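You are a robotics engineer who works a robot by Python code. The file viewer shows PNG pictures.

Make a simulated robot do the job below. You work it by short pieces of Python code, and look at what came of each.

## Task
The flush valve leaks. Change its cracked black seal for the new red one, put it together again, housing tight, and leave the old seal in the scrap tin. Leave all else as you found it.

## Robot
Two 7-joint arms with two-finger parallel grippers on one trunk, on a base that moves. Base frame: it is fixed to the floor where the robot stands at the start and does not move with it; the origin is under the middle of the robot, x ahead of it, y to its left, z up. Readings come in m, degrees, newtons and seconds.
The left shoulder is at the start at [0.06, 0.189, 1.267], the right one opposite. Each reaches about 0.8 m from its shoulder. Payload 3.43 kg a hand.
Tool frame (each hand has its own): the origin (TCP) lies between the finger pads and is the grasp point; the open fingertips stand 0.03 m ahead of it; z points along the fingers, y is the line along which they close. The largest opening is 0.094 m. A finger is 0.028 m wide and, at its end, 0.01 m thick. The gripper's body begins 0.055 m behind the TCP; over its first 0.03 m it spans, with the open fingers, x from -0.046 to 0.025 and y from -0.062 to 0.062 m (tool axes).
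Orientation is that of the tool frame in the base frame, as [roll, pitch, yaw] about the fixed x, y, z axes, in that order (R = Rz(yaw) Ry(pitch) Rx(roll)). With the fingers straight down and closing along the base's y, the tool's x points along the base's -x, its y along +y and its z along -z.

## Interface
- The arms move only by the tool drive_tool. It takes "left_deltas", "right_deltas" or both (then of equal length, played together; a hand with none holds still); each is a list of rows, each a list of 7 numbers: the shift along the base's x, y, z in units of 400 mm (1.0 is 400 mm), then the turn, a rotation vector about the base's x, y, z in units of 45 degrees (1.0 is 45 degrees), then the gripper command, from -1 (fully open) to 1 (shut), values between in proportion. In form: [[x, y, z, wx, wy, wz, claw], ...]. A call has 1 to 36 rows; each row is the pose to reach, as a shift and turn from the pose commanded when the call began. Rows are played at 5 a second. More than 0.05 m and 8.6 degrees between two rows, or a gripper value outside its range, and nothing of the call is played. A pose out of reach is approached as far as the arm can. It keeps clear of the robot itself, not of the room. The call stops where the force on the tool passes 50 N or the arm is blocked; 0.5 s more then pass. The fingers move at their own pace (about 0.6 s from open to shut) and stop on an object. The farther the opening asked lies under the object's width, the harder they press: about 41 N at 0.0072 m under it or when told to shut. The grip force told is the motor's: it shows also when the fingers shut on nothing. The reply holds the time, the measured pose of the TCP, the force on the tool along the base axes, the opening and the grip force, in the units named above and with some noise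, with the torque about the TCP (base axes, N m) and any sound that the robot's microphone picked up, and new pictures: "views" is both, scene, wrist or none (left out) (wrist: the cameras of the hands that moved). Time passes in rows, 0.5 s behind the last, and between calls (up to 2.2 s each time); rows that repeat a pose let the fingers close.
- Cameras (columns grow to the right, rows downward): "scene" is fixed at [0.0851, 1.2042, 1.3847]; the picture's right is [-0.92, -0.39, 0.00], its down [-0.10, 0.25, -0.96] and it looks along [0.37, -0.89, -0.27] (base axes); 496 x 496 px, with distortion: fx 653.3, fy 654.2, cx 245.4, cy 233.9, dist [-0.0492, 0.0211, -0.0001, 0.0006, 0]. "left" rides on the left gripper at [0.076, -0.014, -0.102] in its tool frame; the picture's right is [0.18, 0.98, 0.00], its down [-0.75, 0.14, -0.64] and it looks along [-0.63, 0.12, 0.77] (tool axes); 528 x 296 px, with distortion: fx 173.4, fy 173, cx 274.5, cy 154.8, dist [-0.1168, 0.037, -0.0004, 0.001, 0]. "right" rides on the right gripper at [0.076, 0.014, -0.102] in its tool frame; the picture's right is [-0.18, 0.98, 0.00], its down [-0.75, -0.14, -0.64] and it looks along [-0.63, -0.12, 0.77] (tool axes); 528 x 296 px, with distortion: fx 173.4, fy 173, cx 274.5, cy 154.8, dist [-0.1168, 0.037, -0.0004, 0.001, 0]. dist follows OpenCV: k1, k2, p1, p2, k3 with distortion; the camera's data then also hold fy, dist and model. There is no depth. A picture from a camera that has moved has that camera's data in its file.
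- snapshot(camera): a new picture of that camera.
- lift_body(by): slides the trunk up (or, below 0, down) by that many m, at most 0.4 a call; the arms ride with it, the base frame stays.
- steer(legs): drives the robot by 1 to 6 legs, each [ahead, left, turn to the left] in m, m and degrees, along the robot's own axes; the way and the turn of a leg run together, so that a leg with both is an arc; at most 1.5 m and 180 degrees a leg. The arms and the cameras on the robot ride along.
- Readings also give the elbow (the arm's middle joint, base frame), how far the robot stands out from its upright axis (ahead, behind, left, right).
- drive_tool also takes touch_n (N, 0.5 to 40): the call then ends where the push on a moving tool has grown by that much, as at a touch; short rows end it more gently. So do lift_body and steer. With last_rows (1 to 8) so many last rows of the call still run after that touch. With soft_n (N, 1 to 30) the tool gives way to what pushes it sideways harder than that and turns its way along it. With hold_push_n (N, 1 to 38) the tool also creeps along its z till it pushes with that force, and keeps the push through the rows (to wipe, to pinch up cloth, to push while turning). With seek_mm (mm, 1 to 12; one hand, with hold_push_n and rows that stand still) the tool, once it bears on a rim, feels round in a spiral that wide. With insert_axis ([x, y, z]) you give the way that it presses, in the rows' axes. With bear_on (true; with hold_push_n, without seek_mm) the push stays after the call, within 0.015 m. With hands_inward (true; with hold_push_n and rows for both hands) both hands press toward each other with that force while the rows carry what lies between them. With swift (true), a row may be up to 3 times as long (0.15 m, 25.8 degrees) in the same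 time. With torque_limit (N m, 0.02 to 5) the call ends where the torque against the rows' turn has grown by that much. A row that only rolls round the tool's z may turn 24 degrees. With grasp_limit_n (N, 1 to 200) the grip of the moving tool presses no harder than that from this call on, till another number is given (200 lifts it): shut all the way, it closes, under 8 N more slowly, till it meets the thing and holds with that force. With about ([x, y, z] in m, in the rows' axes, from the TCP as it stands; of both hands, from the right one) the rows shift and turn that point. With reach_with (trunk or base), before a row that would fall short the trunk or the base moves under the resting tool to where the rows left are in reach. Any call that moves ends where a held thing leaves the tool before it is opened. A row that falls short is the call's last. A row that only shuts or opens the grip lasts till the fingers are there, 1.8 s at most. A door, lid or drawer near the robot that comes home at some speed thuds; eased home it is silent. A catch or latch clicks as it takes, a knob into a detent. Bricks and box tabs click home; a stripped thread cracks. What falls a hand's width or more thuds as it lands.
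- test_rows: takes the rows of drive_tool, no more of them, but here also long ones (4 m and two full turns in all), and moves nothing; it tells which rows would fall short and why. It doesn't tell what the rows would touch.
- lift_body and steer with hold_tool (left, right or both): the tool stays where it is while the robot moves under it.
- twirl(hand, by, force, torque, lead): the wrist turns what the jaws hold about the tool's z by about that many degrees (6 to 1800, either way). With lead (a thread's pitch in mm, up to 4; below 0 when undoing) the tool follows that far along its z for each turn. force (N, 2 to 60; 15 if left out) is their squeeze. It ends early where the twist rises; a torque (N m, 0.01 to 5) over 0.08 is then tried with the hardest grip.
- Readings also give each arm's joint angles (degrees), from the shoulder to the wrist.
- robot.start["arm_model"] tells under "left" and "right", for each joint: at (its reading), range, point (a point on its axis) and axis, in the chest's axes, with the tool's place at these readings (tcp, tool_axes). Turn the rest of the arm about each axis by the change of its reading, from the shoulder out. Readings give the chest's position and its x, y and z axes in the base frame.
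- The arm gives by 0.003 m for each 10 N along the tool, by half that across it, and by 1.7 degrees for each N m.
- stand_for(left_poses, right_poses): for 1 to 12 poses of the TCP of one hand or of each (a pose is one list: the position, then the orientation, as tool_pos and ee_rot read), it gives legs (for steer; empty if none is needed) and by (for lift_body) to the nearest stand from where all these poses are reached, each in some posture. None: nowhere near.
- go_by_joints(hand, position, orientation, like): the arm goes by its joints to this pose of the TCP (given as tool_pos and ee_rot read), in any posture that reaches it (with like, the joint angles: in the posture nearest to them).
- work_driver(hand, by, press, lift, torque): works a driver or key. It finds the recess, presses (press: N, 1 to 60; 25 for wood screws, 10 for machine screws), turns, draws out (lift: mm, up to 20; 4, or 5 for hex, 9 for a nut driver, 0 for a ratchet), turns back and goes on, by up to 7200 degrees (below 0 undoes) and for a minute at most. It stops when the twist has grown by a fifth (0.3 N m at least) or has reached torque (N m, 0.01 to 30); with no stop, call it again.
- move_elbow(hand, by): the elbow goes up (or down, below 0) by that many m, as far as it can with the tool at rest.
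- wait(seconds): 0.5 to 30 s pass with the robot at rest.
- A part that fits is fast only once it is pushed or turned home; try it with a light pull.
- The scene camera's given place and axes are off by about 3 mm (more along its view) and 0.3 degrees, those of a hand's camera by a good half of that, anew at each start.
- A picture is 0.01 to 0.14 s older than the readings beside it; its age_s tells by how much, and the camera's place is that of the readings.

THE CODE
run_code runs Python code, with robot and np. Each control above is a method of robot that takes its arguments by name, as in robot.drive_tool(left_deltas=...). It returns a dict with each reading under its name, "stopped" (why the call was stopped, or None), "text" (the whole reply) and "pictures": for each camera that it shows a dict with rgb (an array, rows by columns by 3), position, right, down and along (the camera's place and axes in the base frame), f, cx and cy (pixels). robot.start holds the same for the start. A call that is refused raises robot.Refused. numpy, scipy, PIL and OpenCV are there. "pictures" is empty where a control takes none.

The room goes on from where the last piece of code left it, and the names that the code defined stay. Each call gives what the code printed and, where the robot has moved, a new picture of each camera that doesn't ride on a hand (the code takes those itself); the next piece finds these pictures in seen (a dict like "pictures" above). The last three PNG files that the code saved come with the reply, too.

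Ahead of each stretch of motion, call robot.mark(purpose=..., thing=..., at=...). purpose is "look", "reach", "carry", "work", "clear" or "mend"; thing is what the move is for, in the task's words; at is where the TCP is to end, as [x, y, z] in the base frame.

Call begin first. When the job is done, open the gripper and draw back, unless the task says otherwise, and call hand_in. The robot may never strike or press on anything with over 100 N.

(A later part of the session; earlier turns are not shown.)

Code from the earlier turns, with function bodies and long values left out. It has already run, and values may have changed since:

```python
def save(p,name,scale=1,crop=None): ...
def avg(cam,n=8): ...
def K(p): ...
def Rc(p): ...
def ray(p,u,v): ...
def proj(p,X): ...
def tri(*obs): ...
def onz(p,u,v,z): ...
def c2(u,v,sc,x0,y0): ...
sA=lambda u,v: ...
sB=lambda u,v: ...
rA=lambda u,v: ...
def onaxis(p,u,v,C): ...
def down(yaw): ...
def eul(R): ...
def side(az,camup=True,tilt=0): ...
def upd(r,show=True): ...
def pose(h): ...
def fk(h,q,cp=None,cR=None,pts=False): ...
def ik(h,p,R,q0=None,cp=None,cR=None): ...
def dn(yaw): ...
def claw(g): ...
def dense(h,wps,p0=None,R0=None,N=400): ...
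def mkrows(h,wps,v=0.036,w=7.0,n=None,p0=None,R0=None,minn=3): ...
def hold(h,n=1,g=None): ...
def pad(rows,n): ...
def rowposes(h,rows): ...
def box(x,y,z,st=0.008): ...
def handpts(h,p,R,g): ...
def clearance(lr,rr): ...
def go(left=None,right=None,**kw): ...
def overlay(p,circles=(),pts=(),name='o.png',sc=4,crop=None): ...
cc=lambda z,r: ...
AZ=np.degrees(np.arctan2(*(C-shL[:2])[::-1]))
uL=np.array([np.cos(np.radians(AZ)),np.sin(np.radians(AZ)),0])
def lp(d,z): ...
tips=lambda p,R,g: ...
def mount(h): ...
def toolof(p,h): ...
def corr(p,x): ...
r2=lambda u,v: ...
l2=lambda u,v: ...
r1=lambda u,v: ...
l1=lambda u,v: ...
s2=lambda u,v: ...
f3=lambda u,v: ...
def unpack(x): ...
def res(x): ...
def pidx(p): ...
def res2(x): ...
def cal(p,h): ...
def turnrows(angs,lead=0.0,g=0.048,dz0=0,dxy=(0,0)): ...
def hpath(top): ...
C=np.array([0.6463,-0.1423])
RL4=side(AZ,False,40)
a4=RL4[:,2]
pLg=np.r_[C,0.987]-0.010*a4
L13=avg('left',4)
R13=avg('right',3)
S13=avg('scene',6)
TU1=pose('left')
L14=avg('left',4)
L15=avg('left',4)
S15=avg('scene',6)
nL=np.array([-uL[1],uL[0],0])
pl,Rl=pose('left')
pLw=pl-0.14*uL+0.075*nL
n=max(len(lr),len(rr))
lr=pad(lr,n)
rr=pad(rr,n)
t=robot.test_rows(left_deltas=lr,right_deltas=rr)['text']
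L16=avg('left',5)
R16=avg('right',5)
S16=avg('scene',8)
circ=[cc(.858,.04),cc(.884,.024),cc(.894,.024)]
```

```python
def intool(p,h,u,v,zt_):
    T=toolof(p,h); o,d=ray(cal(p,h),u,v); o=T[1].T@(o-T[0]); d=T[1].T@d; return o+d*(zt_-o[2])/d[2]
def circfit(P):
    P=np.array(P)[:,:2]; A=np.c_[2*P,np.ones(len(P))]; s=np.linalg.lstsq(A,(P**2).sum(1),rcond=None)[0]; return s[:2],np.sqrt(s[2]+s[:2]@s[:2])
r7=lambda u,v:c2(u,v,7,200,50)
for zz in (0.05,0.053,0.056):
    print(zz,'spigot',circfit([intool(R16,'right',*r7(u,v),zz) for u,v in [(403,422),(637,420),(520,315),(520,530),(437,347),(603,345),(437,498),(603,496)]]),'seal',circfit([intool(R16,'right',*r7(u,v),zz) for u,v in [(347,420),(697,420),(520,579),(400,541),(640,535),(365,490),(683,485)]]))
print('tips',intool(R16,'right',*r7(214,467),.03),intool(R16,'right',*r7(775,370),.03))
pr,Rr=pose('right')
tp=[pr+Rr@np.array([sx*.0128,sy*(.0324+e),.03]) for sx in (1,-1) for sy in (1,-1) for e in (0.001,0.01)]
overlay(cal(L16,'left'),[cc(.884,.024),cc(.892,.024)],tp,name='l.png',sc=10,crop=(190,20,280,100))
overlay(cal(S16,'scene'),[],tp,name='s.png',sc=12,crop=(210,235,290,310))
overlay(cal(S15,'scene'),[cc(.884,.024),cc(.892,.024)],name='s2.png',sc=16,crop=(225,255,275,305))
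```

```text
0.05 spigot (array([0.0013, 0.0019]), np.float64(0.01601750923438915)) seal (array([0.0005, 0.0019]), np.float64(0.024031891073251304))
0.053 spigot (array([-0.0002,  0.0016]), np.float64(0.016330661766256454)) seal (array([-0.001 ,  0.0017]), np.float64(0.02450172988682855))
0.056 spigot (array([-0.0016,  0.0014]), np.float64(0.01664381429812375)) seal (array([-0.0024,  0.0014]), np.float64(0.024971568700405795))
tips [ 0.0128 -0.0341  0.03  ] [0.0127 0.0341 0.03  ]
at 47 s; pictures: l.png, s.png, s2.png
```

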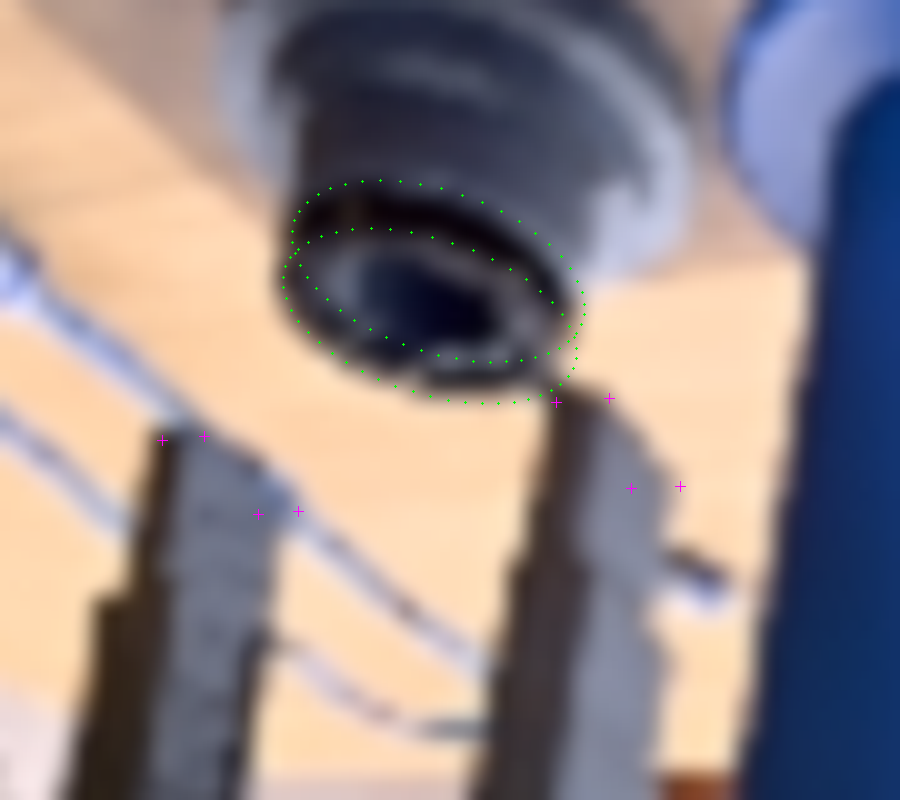

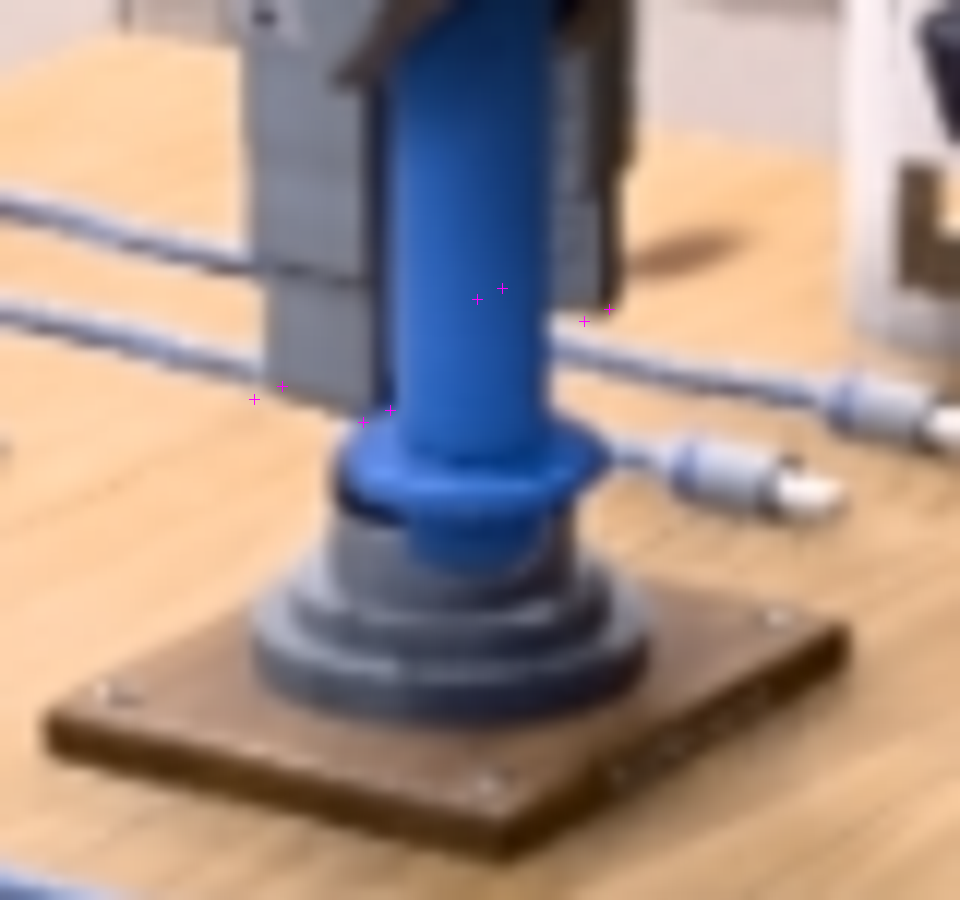

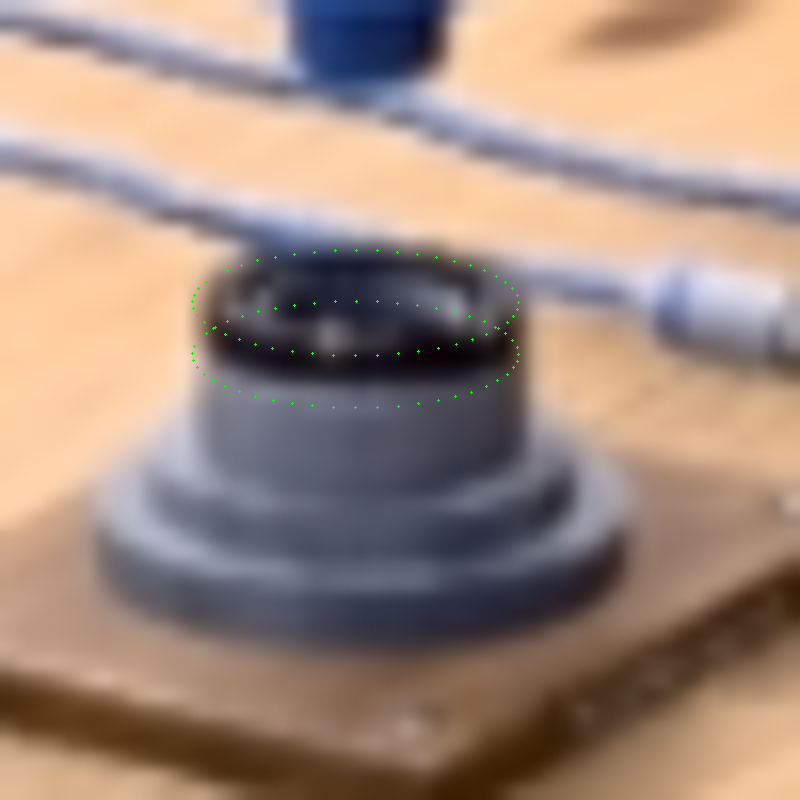

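```python
pr,Rr=pose('right')
d=np.array([-0.0009,-0.0016,0.917-0.945])
robot.mark(purpose='reach',thing='cracked black seal',at=list(pr+d))
r=go(None,mkrows('right',[(pr+d,None,0.058)],v=0.012))
L17=avg('left',5);R17=avg('right',5);S17=avg('scene',8)
print(toolof(R17,'right')[0])
save(L17,'l.png',10,(190,20,280,100));save(R17,'r.png',7,(200,60,350,190));save(S17,'s.png',12,(210,235,290,310))
```

```text
left [0.5761, 0.009, 1.0457] [-179.7, 49.9, 141.8] F [0.1, -0.4, 0.5] T [-0.01, -0.03, 0.01] gap 0.0304 38.4 q [-6.4, 30.3, 55.0, 110.0, -19.1, -64.3, -6.2]
right [0.6471, -0.1452, 0.9162] [179.7, 0.5, -11.9] F [0.2, -0.9, -0.2] T [-0.02, 0.0, 0.01] gap 0.0582 0.1 q [-17.9, 71.0, 18.8, 64.5, -0.4, 26.1, -159.4]
time: 48.9 | right joints allow a turn about the tool's z of: [330.0, -10.0] | chest position: [0.1679, -0.0134, 1.3333] | stopped: None
[ 0.645  -0.1449  0.9163]
at 49 s; pictures: scene, l.png, r.png, s.png
```

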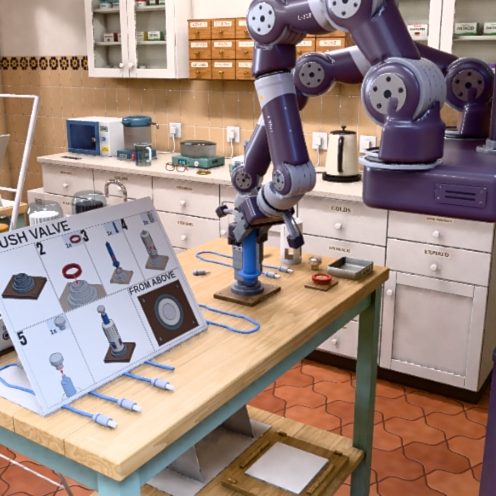

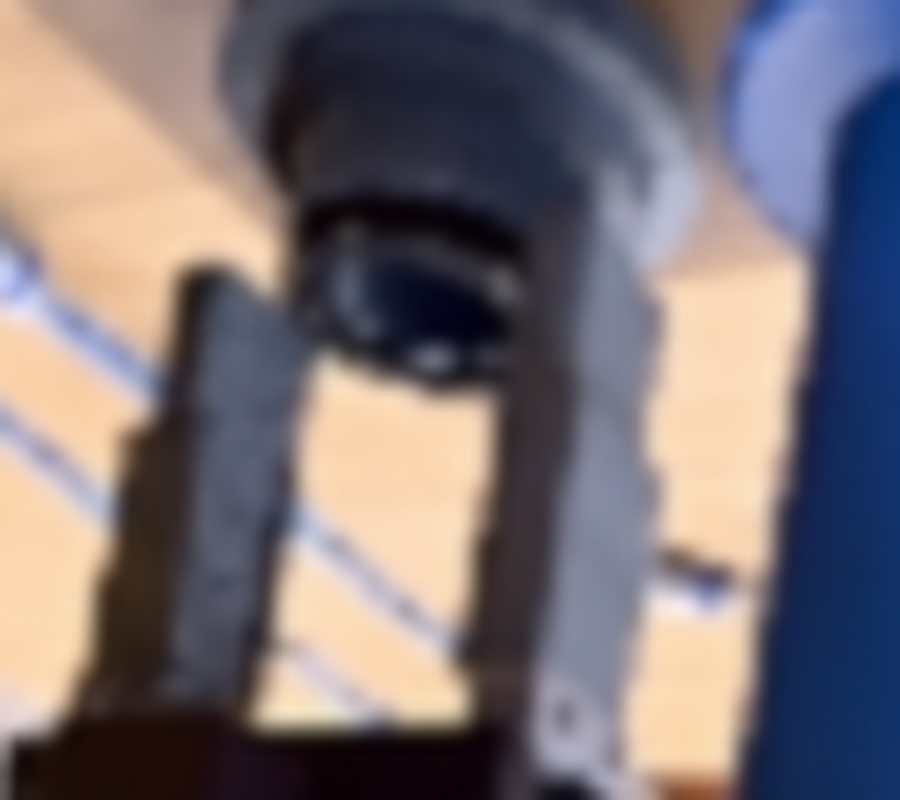

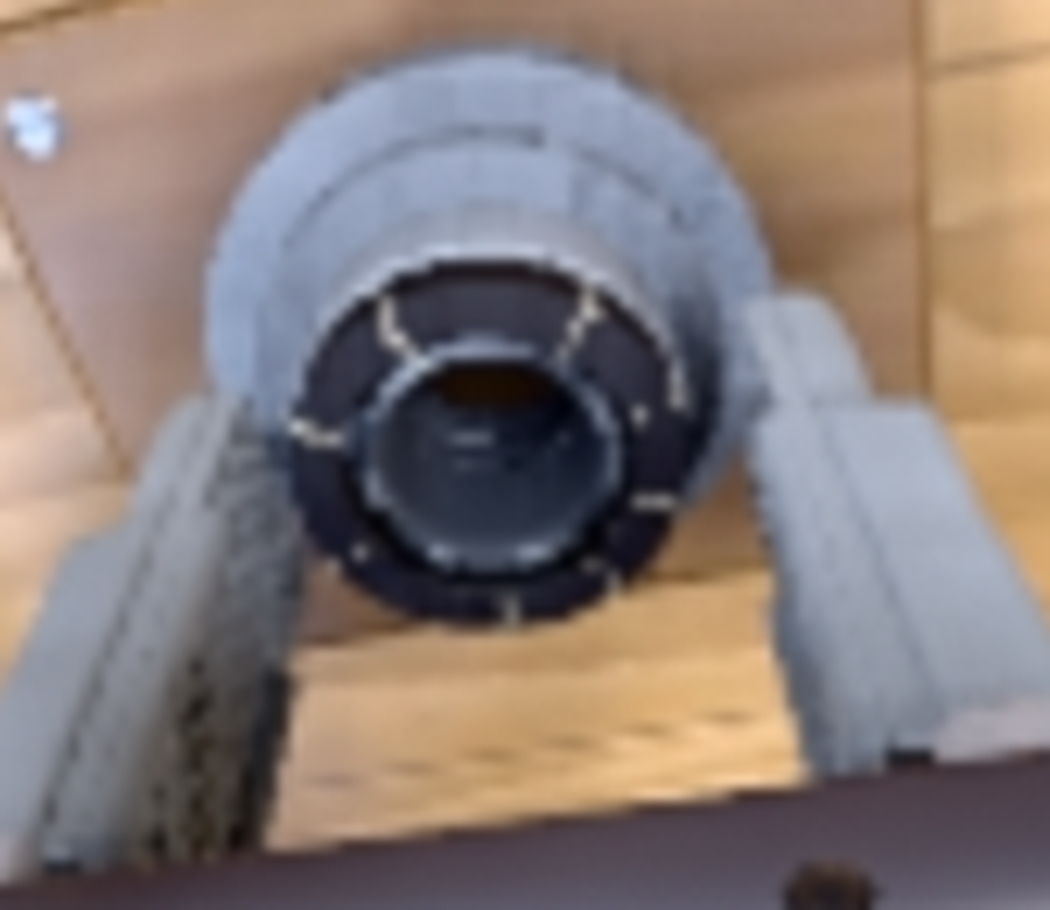

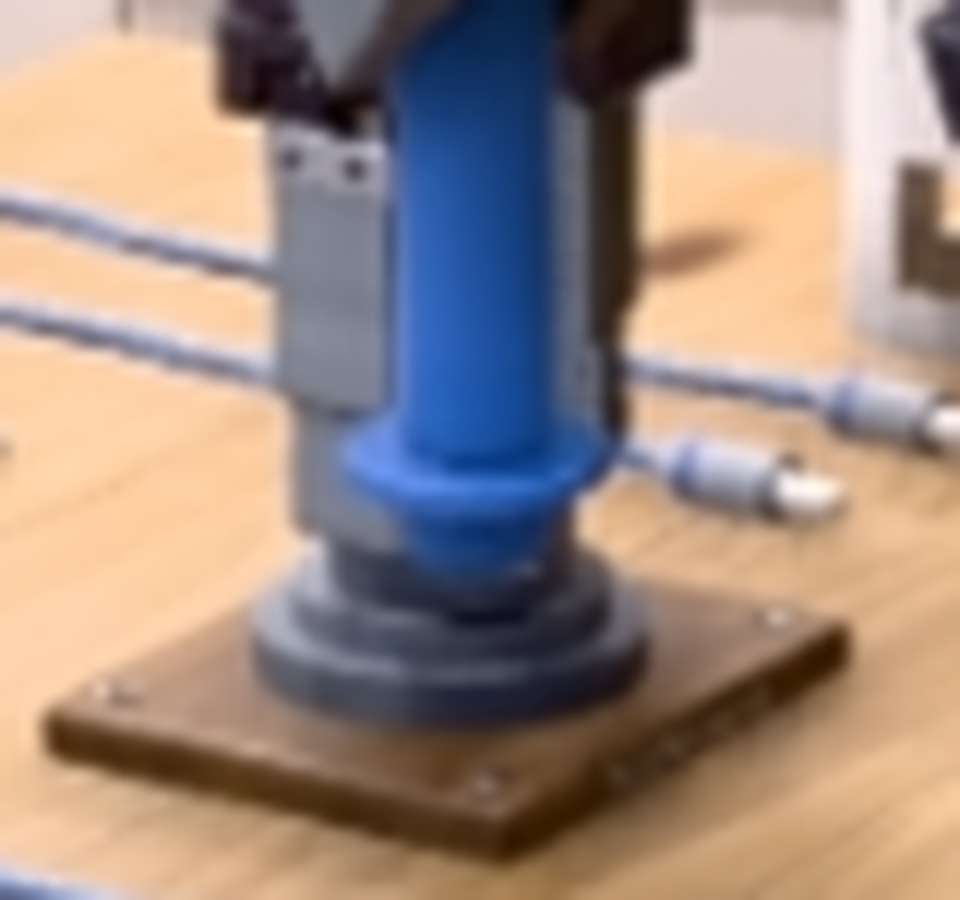

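```python
r7b=lambda u,v:c2(u,v,7,200,60)
zz=0.9162-0.8935
print('seal',circfit([intool(R17,'right',*r7b(u,v),zz) for u,v in [(290,450),(697,440),(500,632),(350,582),(640,575),(310,525),(682,510)]]),'spigot',circfit([intool(R17,'right',*r7b(u,v),zz+.001) for u,v in [(360,455),(630,455),(495,340),(495,574)]]))
robot.mark(purpose='reach',thing='cracked black seal',at=[0.647,-0.145,0.917])
r=go(None,[[0,0,0.0008/.4,0,0,0,claw(g)] for g in (0.052,0.047,0.042,0.042,0.042)])
SE0=pose('right');R18=avg('right',5);print(toolof(R18,'right')[0])
robot.mark(purpose='work',thing='cracked black seal',at=[0.647,-0.145,0.94])
r=go(None,[[0,0,z/.4,0,0,0,claw(0.042)] for z in (0.002,0.005,0.009,0.014,0.019,0.023)],touch_n=14)
R19=avg('right',5);L19=avg('left',4)
save(R18,'r0.png',6,(200,60,350,190));save(R19,'r.png',6,(200,60,350,190));save(L19,'l.png',10,(190,20,280,100))
```

```text
seal (array([-0.    , -0.0018]), np.float64(0.02423345038085938)) spigot (array([ 0.0005, -0.0014]), np.float64(0.016236077563017))
left [0.5761, 0.0097, 1.0457] [-179.6, 49.8, 141.8] F [-0.5, -0.6, -0.5] T [0.0, -0.03, 0.01] gap 0.0304 38.1 q [-6.4, 30.3, 55.0, 110.0, -19.1, -64.3, -6.2]
right [0.6465, -0.1437, 0.9164] [-180.0, 0.3, -11.8] F [1.2, 4.9, 0.6] T [0.12, -0.02, -0.01] gap 0.0472 29.6 q [-17.9, 70.7, 18.9, 64.8, 0.2, 25.8, -160.1]
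time: 50.3 | right joints allow a turn about the tool's z of: [330.0, -10.0] | chest position: [0.1684, -0.0132, 1.3335] | stopped: None
[ 0.6447 -0.1431  0.9163]
left [0.5761, 0.0091, 1.0457] [-179.6, 50.0, 141.8] F [0.3, 0.4, -0.2] T [0.04, 0.04, 0.01] gap 0.0304 38.0 q [-6.4, 30.3, 55.0, 110.0, -19.1, -64.3, -6.2]
right [0.6462, -0.1437, 0.94] [179.8, 0.3, -11.8] F [-0.1, -1.5, 0.4] T [-0.02, 0.01, -0.01] gap 0.0472 29.8 q [-17.9, 66.4, 19.4, 67.9, -0.2, 26.6, -159.6]
time: 52.0 | right joints allow a turn about the tool's z of: [330.0, -10.0] | chest position: [0.1675, -0.0131, 1.3333] | stopped: None
at 52 s; pictures: scene, r0.png, r.png, l.png
```

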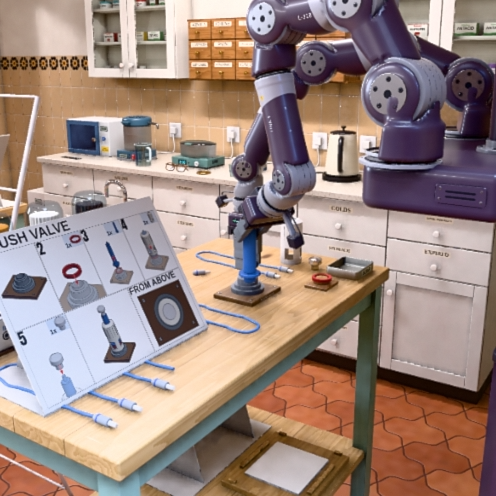

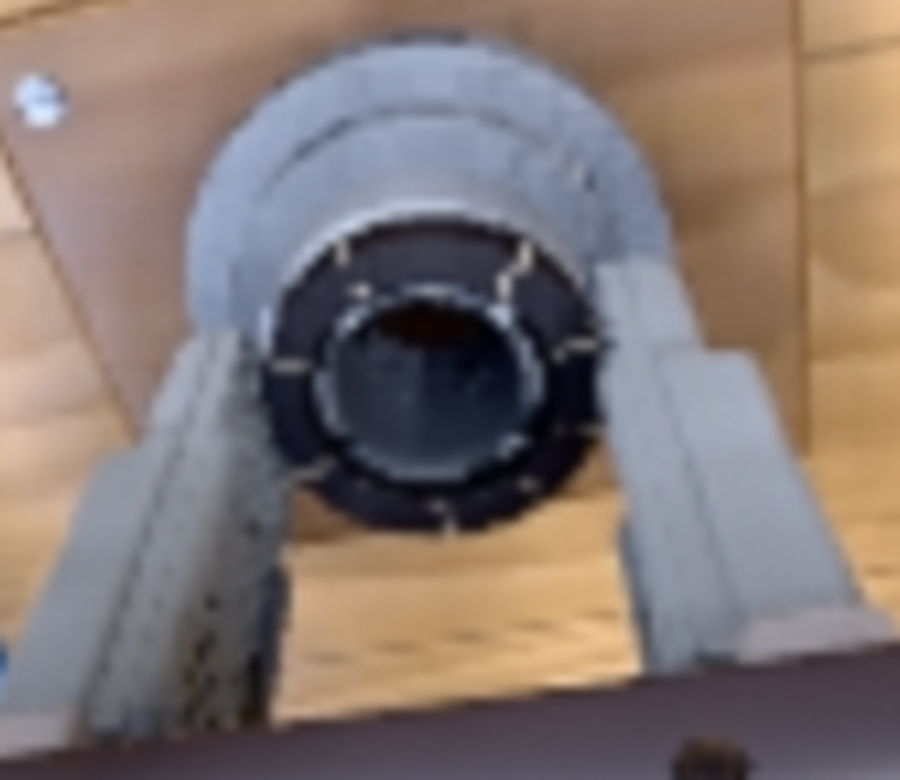

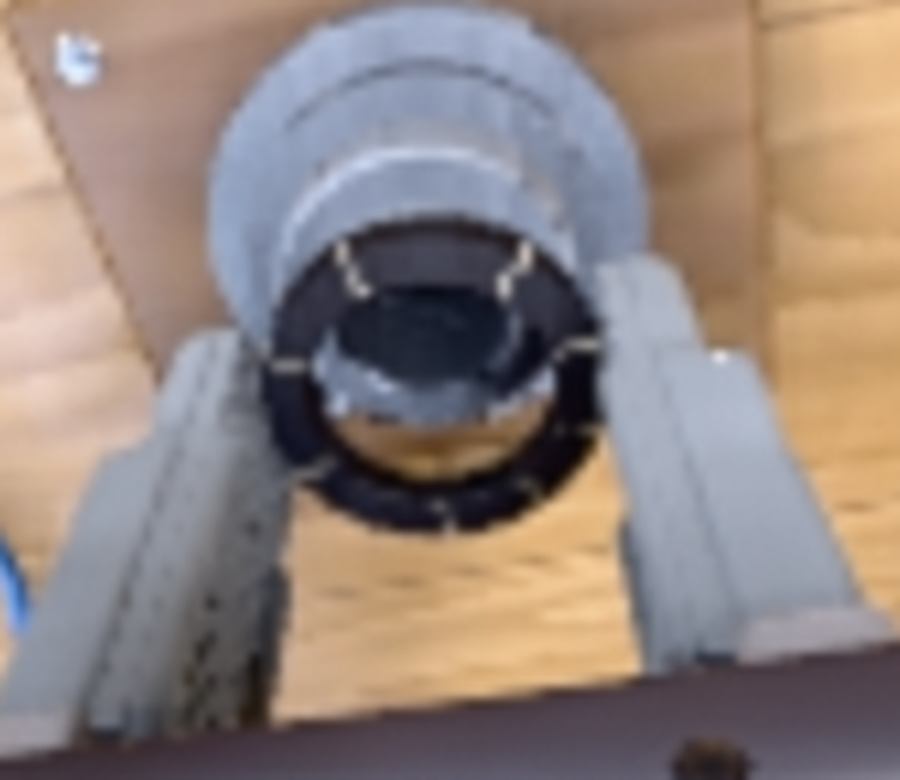

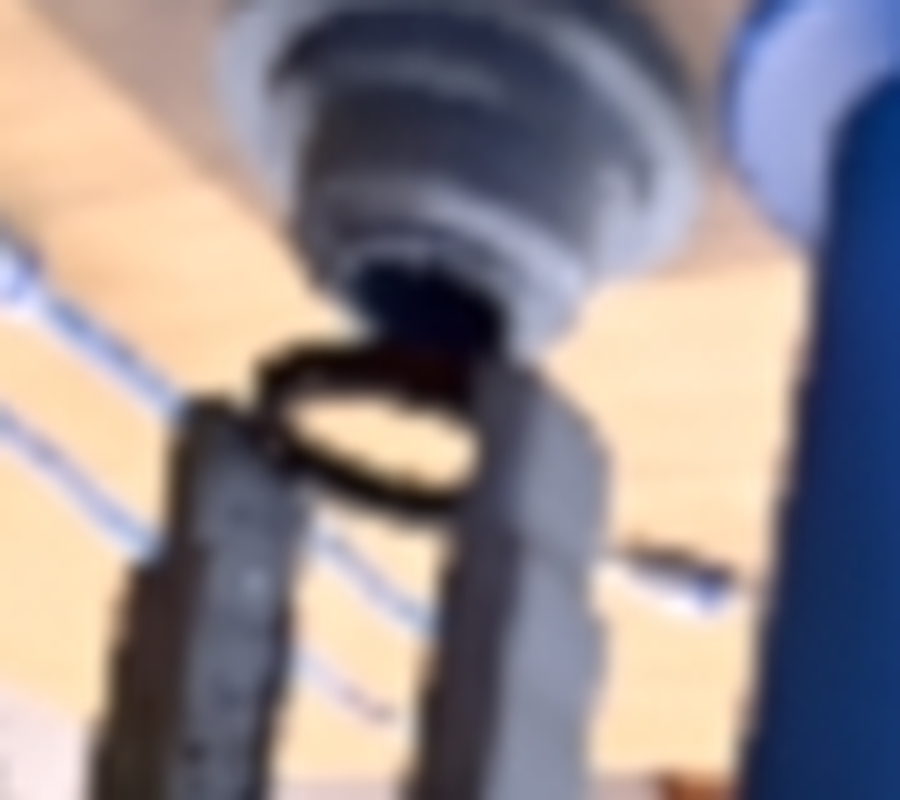

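```python
TIN=np.array([0.4597,-0.3908])
for yw in (-25,-35,-45):
    rr=mkrows('right',[((0.56,-0.255,0.955),dn((yw-12)/2),None),((0.468,-0.381,0.93),dn(yw+1),None),((*TIN,0.895),dn(yw),None),((*TIN,0.873),dn(yw),None)],v=0.032)
    print(yw,len(rr),robot.test_rows(right_deltas=rr)['text'])
print(np.array(clearance(hold('left',len(rr)),rr)))
```

```text
-25 14 every row is in reach
-35 14 every row is in reach
-45 14 every row is in reach
[0.057 0.069 0.089 0.113 0.138 0.159 0.182 0.207 0.232 0.257 0.282 0.292
 0.293 0.293]
at 52 s; pictures: scene
```

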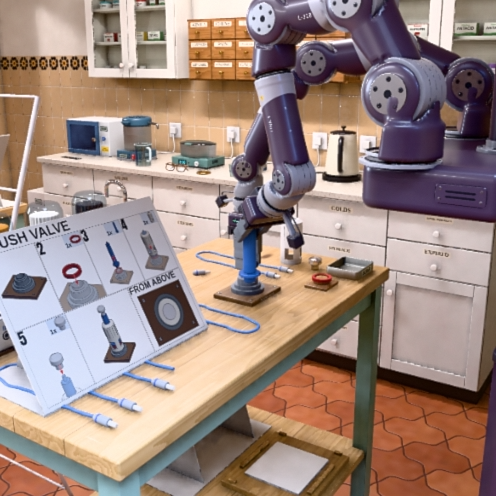

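```python
robot.mark(purpose='carry',thing='cracked black seal',at=[*TIN,0.873])
r=go(None,rr)
R20=avg('right',3);save(R20,'r.png',2)
```

```text
left [0.5739, 0.0082, 1.0458] [-179.7, 49.9, 141.8] F [0.4, -0.7, -1.4] T [-0.03, -0.03, 0.04] gap 0.0304 38.2 q [-6.4, 30.0, 54.2, 111.0, -19.1, -64.2, -6.2]
right [0.4584, -0.3935, 0.8743] [-180.0, -0.2, -45.3] F [-0.2, -1.2, 2.7] T [0.0, 0.0, 0.0] gap 0.0472 29.7 q [25.1, 60.2, 38.3, 82.1, 0.5, -0.8, -169.9]
time: 55.3 | right joints allow a turn about the tool's z of: [360.0, -160.0] | chest position: [0.1678, -0.0136, 1.3297] | stopped: None
at 55 s; pictures: scene, r.png
```

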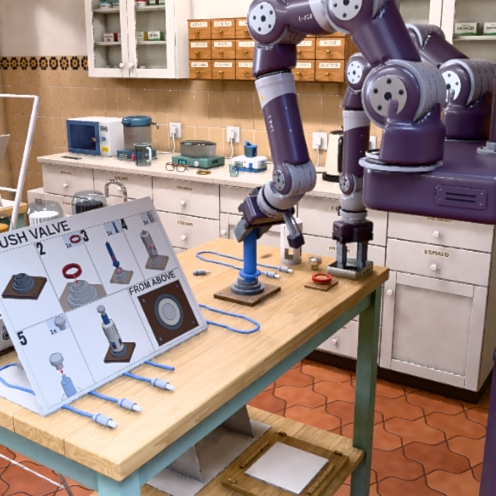

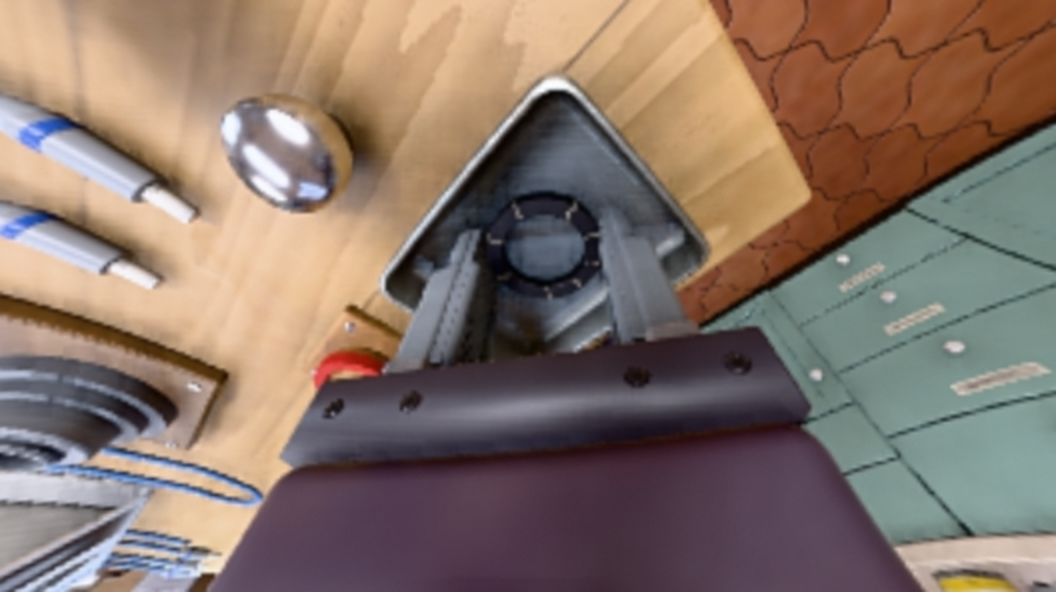

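```python
robot.mark(purpose='clear',thing='cracked black seal',at=[*TIN,0.915])
r=go(None,hold('right',2,0.054))
pr,Rr=pose('right'); RS=np.array([0.5004,-0.268])
rr=mkrows('right',[((*pr[:2],0.905),None,0.054),((0.476,-0.34,0.928),dn(-39),0.06),((*RS,0.912),dn(-27),0.064)],v=0.028)
t=robot.test_rows(right_deltas=rr)['text'];print(t);assert 'every row' in t
robot.mark(purpose='reach',thing='new red seal',at=[*RS,0.912])
r=go(None,rr)
R21=avg('right',5);S21=avg('scene',10)
print(toolof(R21,'right')[0])
save(R21,'r.png',7,(200,50,350,180))
pr,Rr=pose('right')
tp=[pr+Rr@np.array([sx*.0128,sy*(.032+e),.03]) for sx in (1,-1) for sy in (1,-1) for e in (0.001,0.01)]
overlay(cal(S21,'scene'),[((*RS,0.864),.024),((*RS,0.856),.024)],tp,name='s.png',sc=12,crop=(295,235,380,300))
```

```text
left [0.5741, 0.0081, 1.0458] [-179.7, 49.9, 141.8] F [0.5, -0.6, -0.5] T [-0.01, -0.04, 0.01] gap 0.0304 38.3 q [-6.4, 30.0, 54.2, 111.0, -19.1, -64.1, -6.2]
right [0.4604, -0.3925, 0.8747] [180.0, 0.0, -45.3] F [0.7, 0.0, 0.1] T [-0.01, 0.03, 0.0] gap 0.0544 0.1 q [24.8, 60.2, 38.3, 82.2, 0.7, -0.8, -169.7]
time: 56.6 | right joints allow a turn about the tool's z of: [360.0, -160.0] | chest position: [0.168, -0.0138, 1.3296] | stopped: None
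every row is in reach
left [0.5742, 0.0086, 1.0457] [-179.7, 49.9, 141.8] F [0.2, -1.0, -0.7] T [0.02, 0.02, 0.03] gap 0.0304 37.5 q [-6.4, 29.3, 53.9, 111.6, -19.2, -63.9, -6.1]
right [0.5002, -0.265, 0.9124] [-180.0, -0.1, -27.0] F [0.3, -0.4, -0.2] T [0.03, 0.01, -0.03] gap 0.0643 0.0 q [0.6, 49.9, 41.7, 88.9, 1.2, -0.8, -164.3]
time: 58.9 | right joints allow a turn about the tool's z of: [360.0, -170.0] | chest position: [0.1675, -0.0143, 1.3261] | stopped: None
[ 0.4994 -0.266   0.9125]
at 59 s; pictures: scene, r.png, s.png
```

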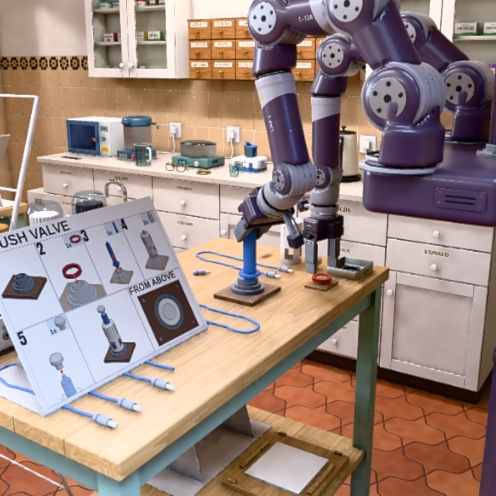

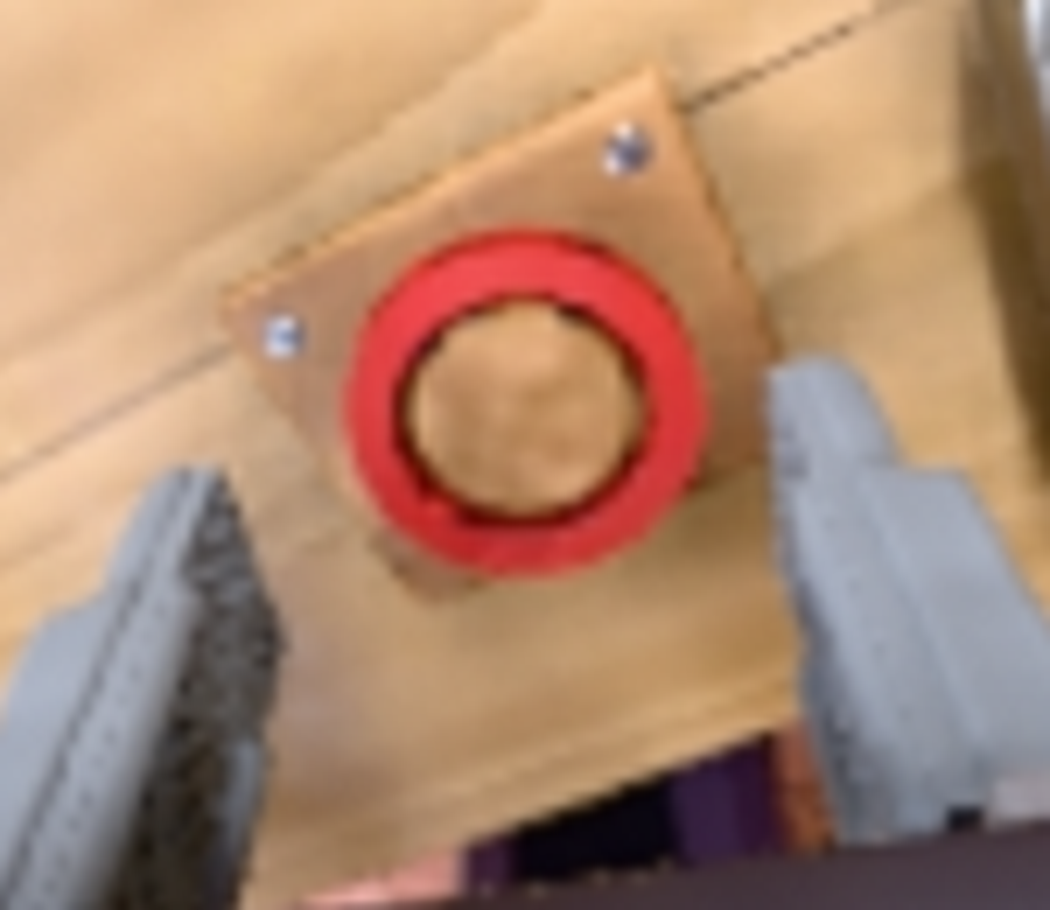

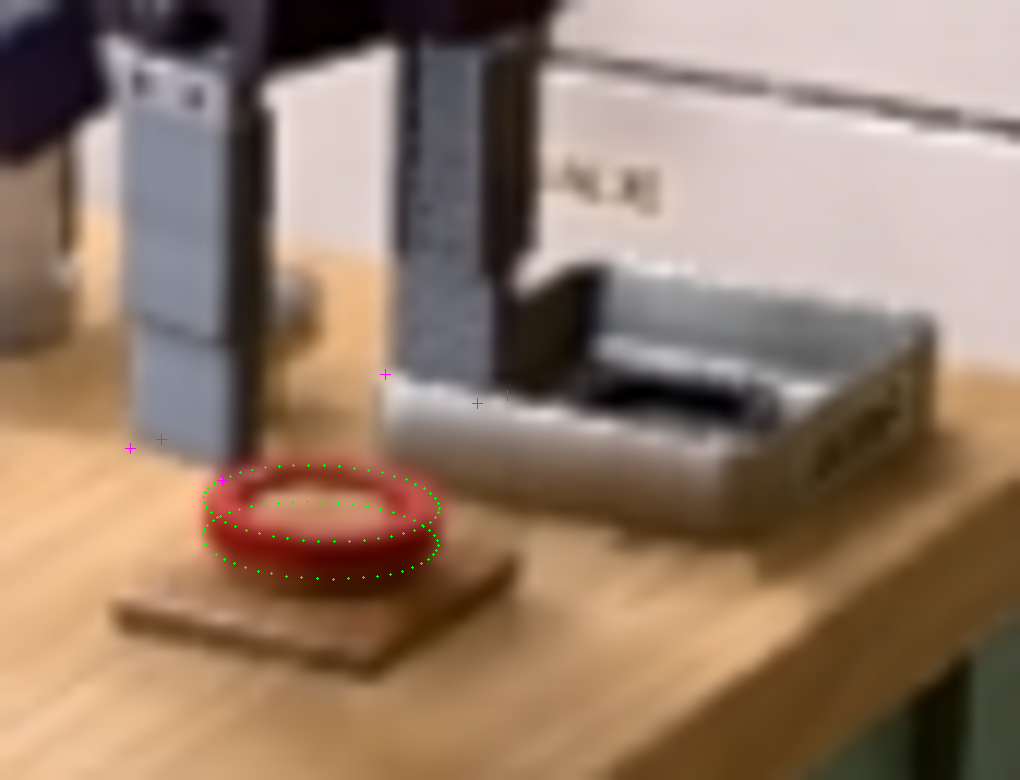

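```python
for zz in (0.047,0.0495,0.052):
    print(zz,'outer',circfit([intool(R21,'right',*r7(u,v),zz) for u,v in [(347,408),(709,405),(525,576),(398,528),(658,525),(362,475),(695,470)]]),'inner',circfit([intool(R21,'right',*r7(u,v),zz) for u,v in [(394,410),(652,410),(523,297),(523,533)]]))
pr,Rr=pose('right')
c,_=circfit([intool(R21,'right',*r7(u,v),0.0495) for u,v in [(347,408),(709,405),(525,576),(398,528),(658,525),(362,475),(695,470)]])
d=Rr@np.array([c[0],c[1]-0.0008,0.0495-0.0235]);print(d,pr+d)
robot.mark(purpose='reach',thing='new red seal',at=list(pr+d))
r=go(None,mkrows('right',[(pr+d,None,0.058)],v=0.012))
R22=avg('right',5);S22=avg('scene',10)
save(R22,'r.png',7,(200,60,350,190));save(S22,'s.png',12,(295,235,380,300))
```

```text
0.047 outer (array([0.003 , 0.0033]), np.float64(0.024169140467709144)) inner (array([0.0035, 0.0027]), np.float64(0.017216081018765848))
0.0495 outer (array([0.0019, 0.0031]), np.float64(0.024570760432645243)) inner (array([0.0023, 0.0025]), np.float64(0.01750216160422694))
0.052 outer (array([0.0007, 0.0029]), np.float64(0.024972380397581314)) inner (array([0.0011, 0.0023]), np.float64(0.01778824218968804))
[ 0.0007 -0.0029 -0.026 ] [ 0.5009 -0.2679  0.8864]
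left [0.5742, 0.0087, 1.0457] [-179.7, 49.9, 141.8] F [-0.3, 0.3, 0.4] T [-0.01, 0.0, -0.01] gap 0.0304 38.6 q [-6.4, 29.4, 52.5, 113.1, -19.1, -64.0, -6.1]
right [0.5005, -0.2688, 0.886] [-180.0, -0.1, -27.0] F [-0.2, -1.0, -0.2] T [-0.06, 0.02, -0.01] gap 0.0581 0.1 q [1.2, 52.6, 45.5, 82.2, -0.2, -0.4, -163.5]
time: 61.1 | right joints allow a turn about the tool's z of: [360.0, -170.0] | chest position: [0.1673, -0.0145, 1.3218] | stopped: None
at 61 s; pictures: scene, r.png, s.png
```

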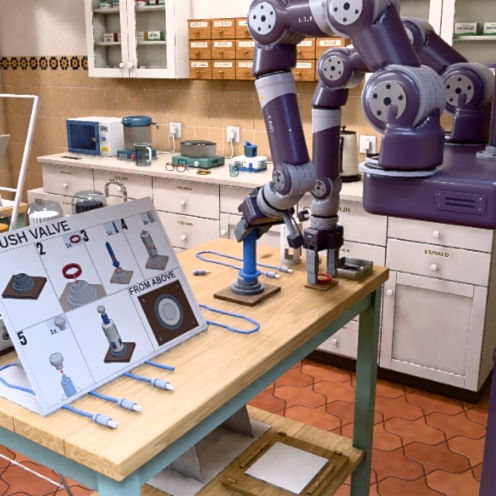

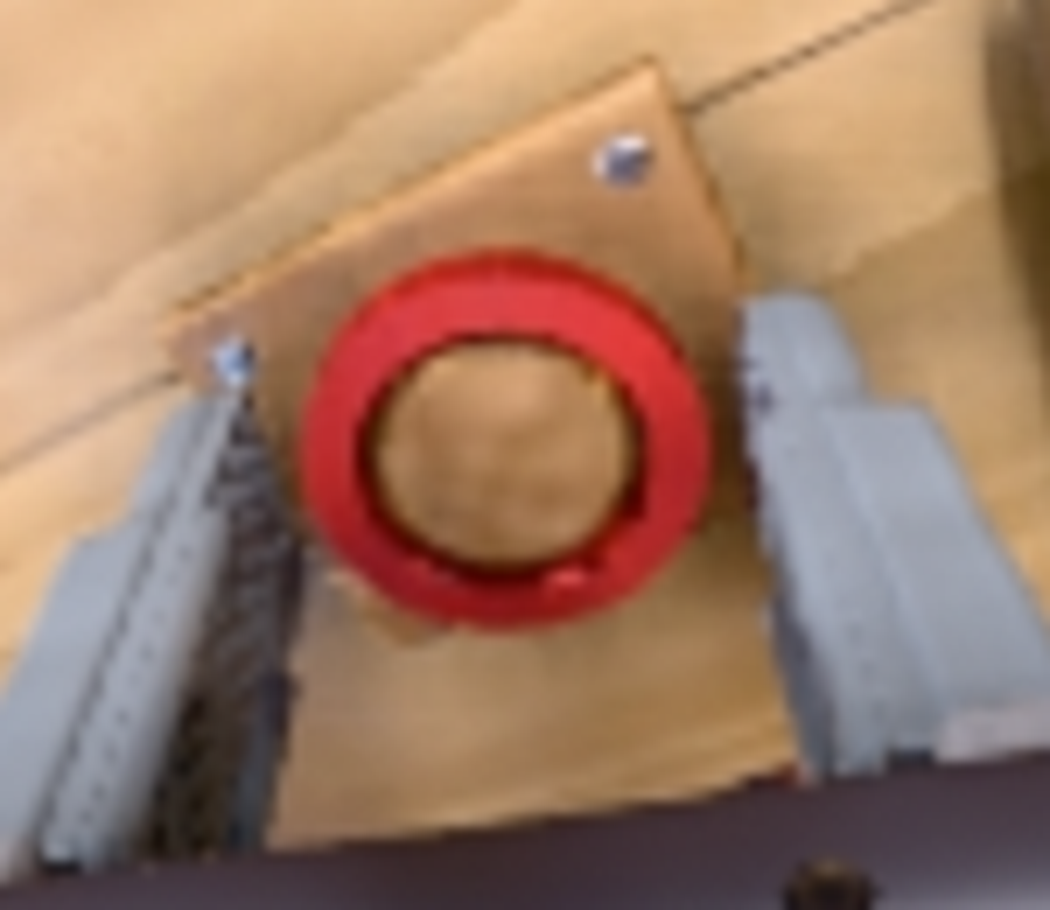

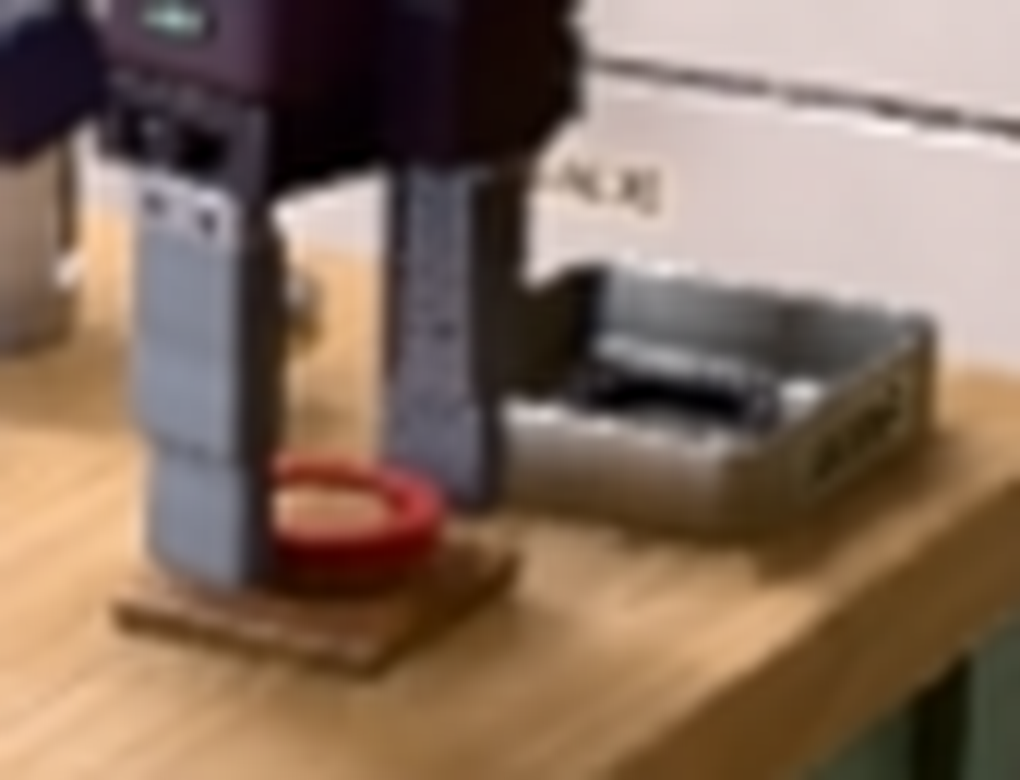

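```python
r=go(None,[[0,0,0.0003/.4,0,0,0,claw(g)] for g in (0.052,0.047,0.042,0.042)])
pr,Rr=pose('right')
SP=np.array([0.6464,-0.1433])
rr=mkrows('right',[((*pr[:2],0.905),None,None),((0.535,-0.24,0.94),dn(-23),None),((0.62,-0.165,0.947),dn(-14),None),((*SP,0.94),dn(-12),None)],v=0.026)
t=robot.test_rows(right_deltas=rr)['text'];print(t);assert 'every row' in t
print([p for p,R,g in rowposes('right',rr)],np.array(clearance(hold('left',len(rr)),rr)))
robot.mark(purpose='carry',thing='new red seal',at=[*SP,0.917])
r=go(None,rr)
R23=avg('right',5);L23=avg('left',4);print(toolof(R23,'right')[0],toolof(R19,'right')[0])
save(R23,'r.png',6,(200,60,350,190));save(L23,'l.png',10,(190,20,280,100))
```

```text
left [0.5743, 0.0087, 1.0457] [-179.7, 49.9, 141.8] F [0.1, 0.0, -0.6] T [-0.01, 0.02, -0.01] gap 0.0304 38.3 q [-6.4, 29.4, 52.5, 113.1, -19.1, -64.0, -6.1]
right [0.5007, -0.2685, 0.8861] [-179.9, -0.1, -27.0] F [1.0, 0.5, 0.2] T [-0.01, 0.02, -0.01] gap 0.0476 24.2 q [1.1, 52.6, 45.4, 82.3, -0.7, -0.6, -162.9]
time: 62.7 | right joints allow a turn about the tool's z of: [360.0, -170.0] | chest position: [0.1673, -0.0146, 1.3218] | stopped: None
every row is in reach
[array([ 0.5007, -0.2685,  0.8927]), array([ 0.502 , -0.2674,  0.9117]), array([ 0.5156, -0.2562,  0.9294]), array([ 0.5333, -0.2415,  0.9396]), array([ 0.5522, -0.225 ,  0.9427]), array([ 0.571 , -0.2083,  0.9448]), array([ 0.5898, -0.1914,  0.9462]), array([ 0.6087, -0.1747,  0.9469]), array([ 0.6279, -0.1584,  0.9461]), array([ 0.6419, -0.1469,  0.9416]), array([ 0.6464, -0.1433,  0.94  ])] [0.171 0.17  0.157 0.14  0.124 0.109 0.094 0.075 0.061 0.055 0.055]
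left [0.5769, 0.009, 1.0457] [-179.5, 49.9, 141.8] F [0.1, -0.2, 0.1] T [-0.02, 0.01, 0.05] gap 0.0304 38.2 q [-6.4, 29.4, 52.5, 113.1, -19.1, -64.0, -6.1]
right [0.6473, -0.1454, 0.9389] [179.9, -0.1, -12.0] F [0.7, -0.7, -0.5] T [-0.02, 0.01, -0.01] gap 0.0476 24.6 q [-17.7, 61.5, 27.0, 63.5, -0.3, 27.8, -159.6]
time: 65.8 | right joints allow a turn about the tool's z of: [330.0, -10.0] | chest position: [0.1678, -0.014, 1.3218] | stopped: None
[ 0.6465 -0.1471  0.9386] [ 0.6456 -0.1446  0.9412]
at 66 s; pictures: scene, r.png, l.png
```

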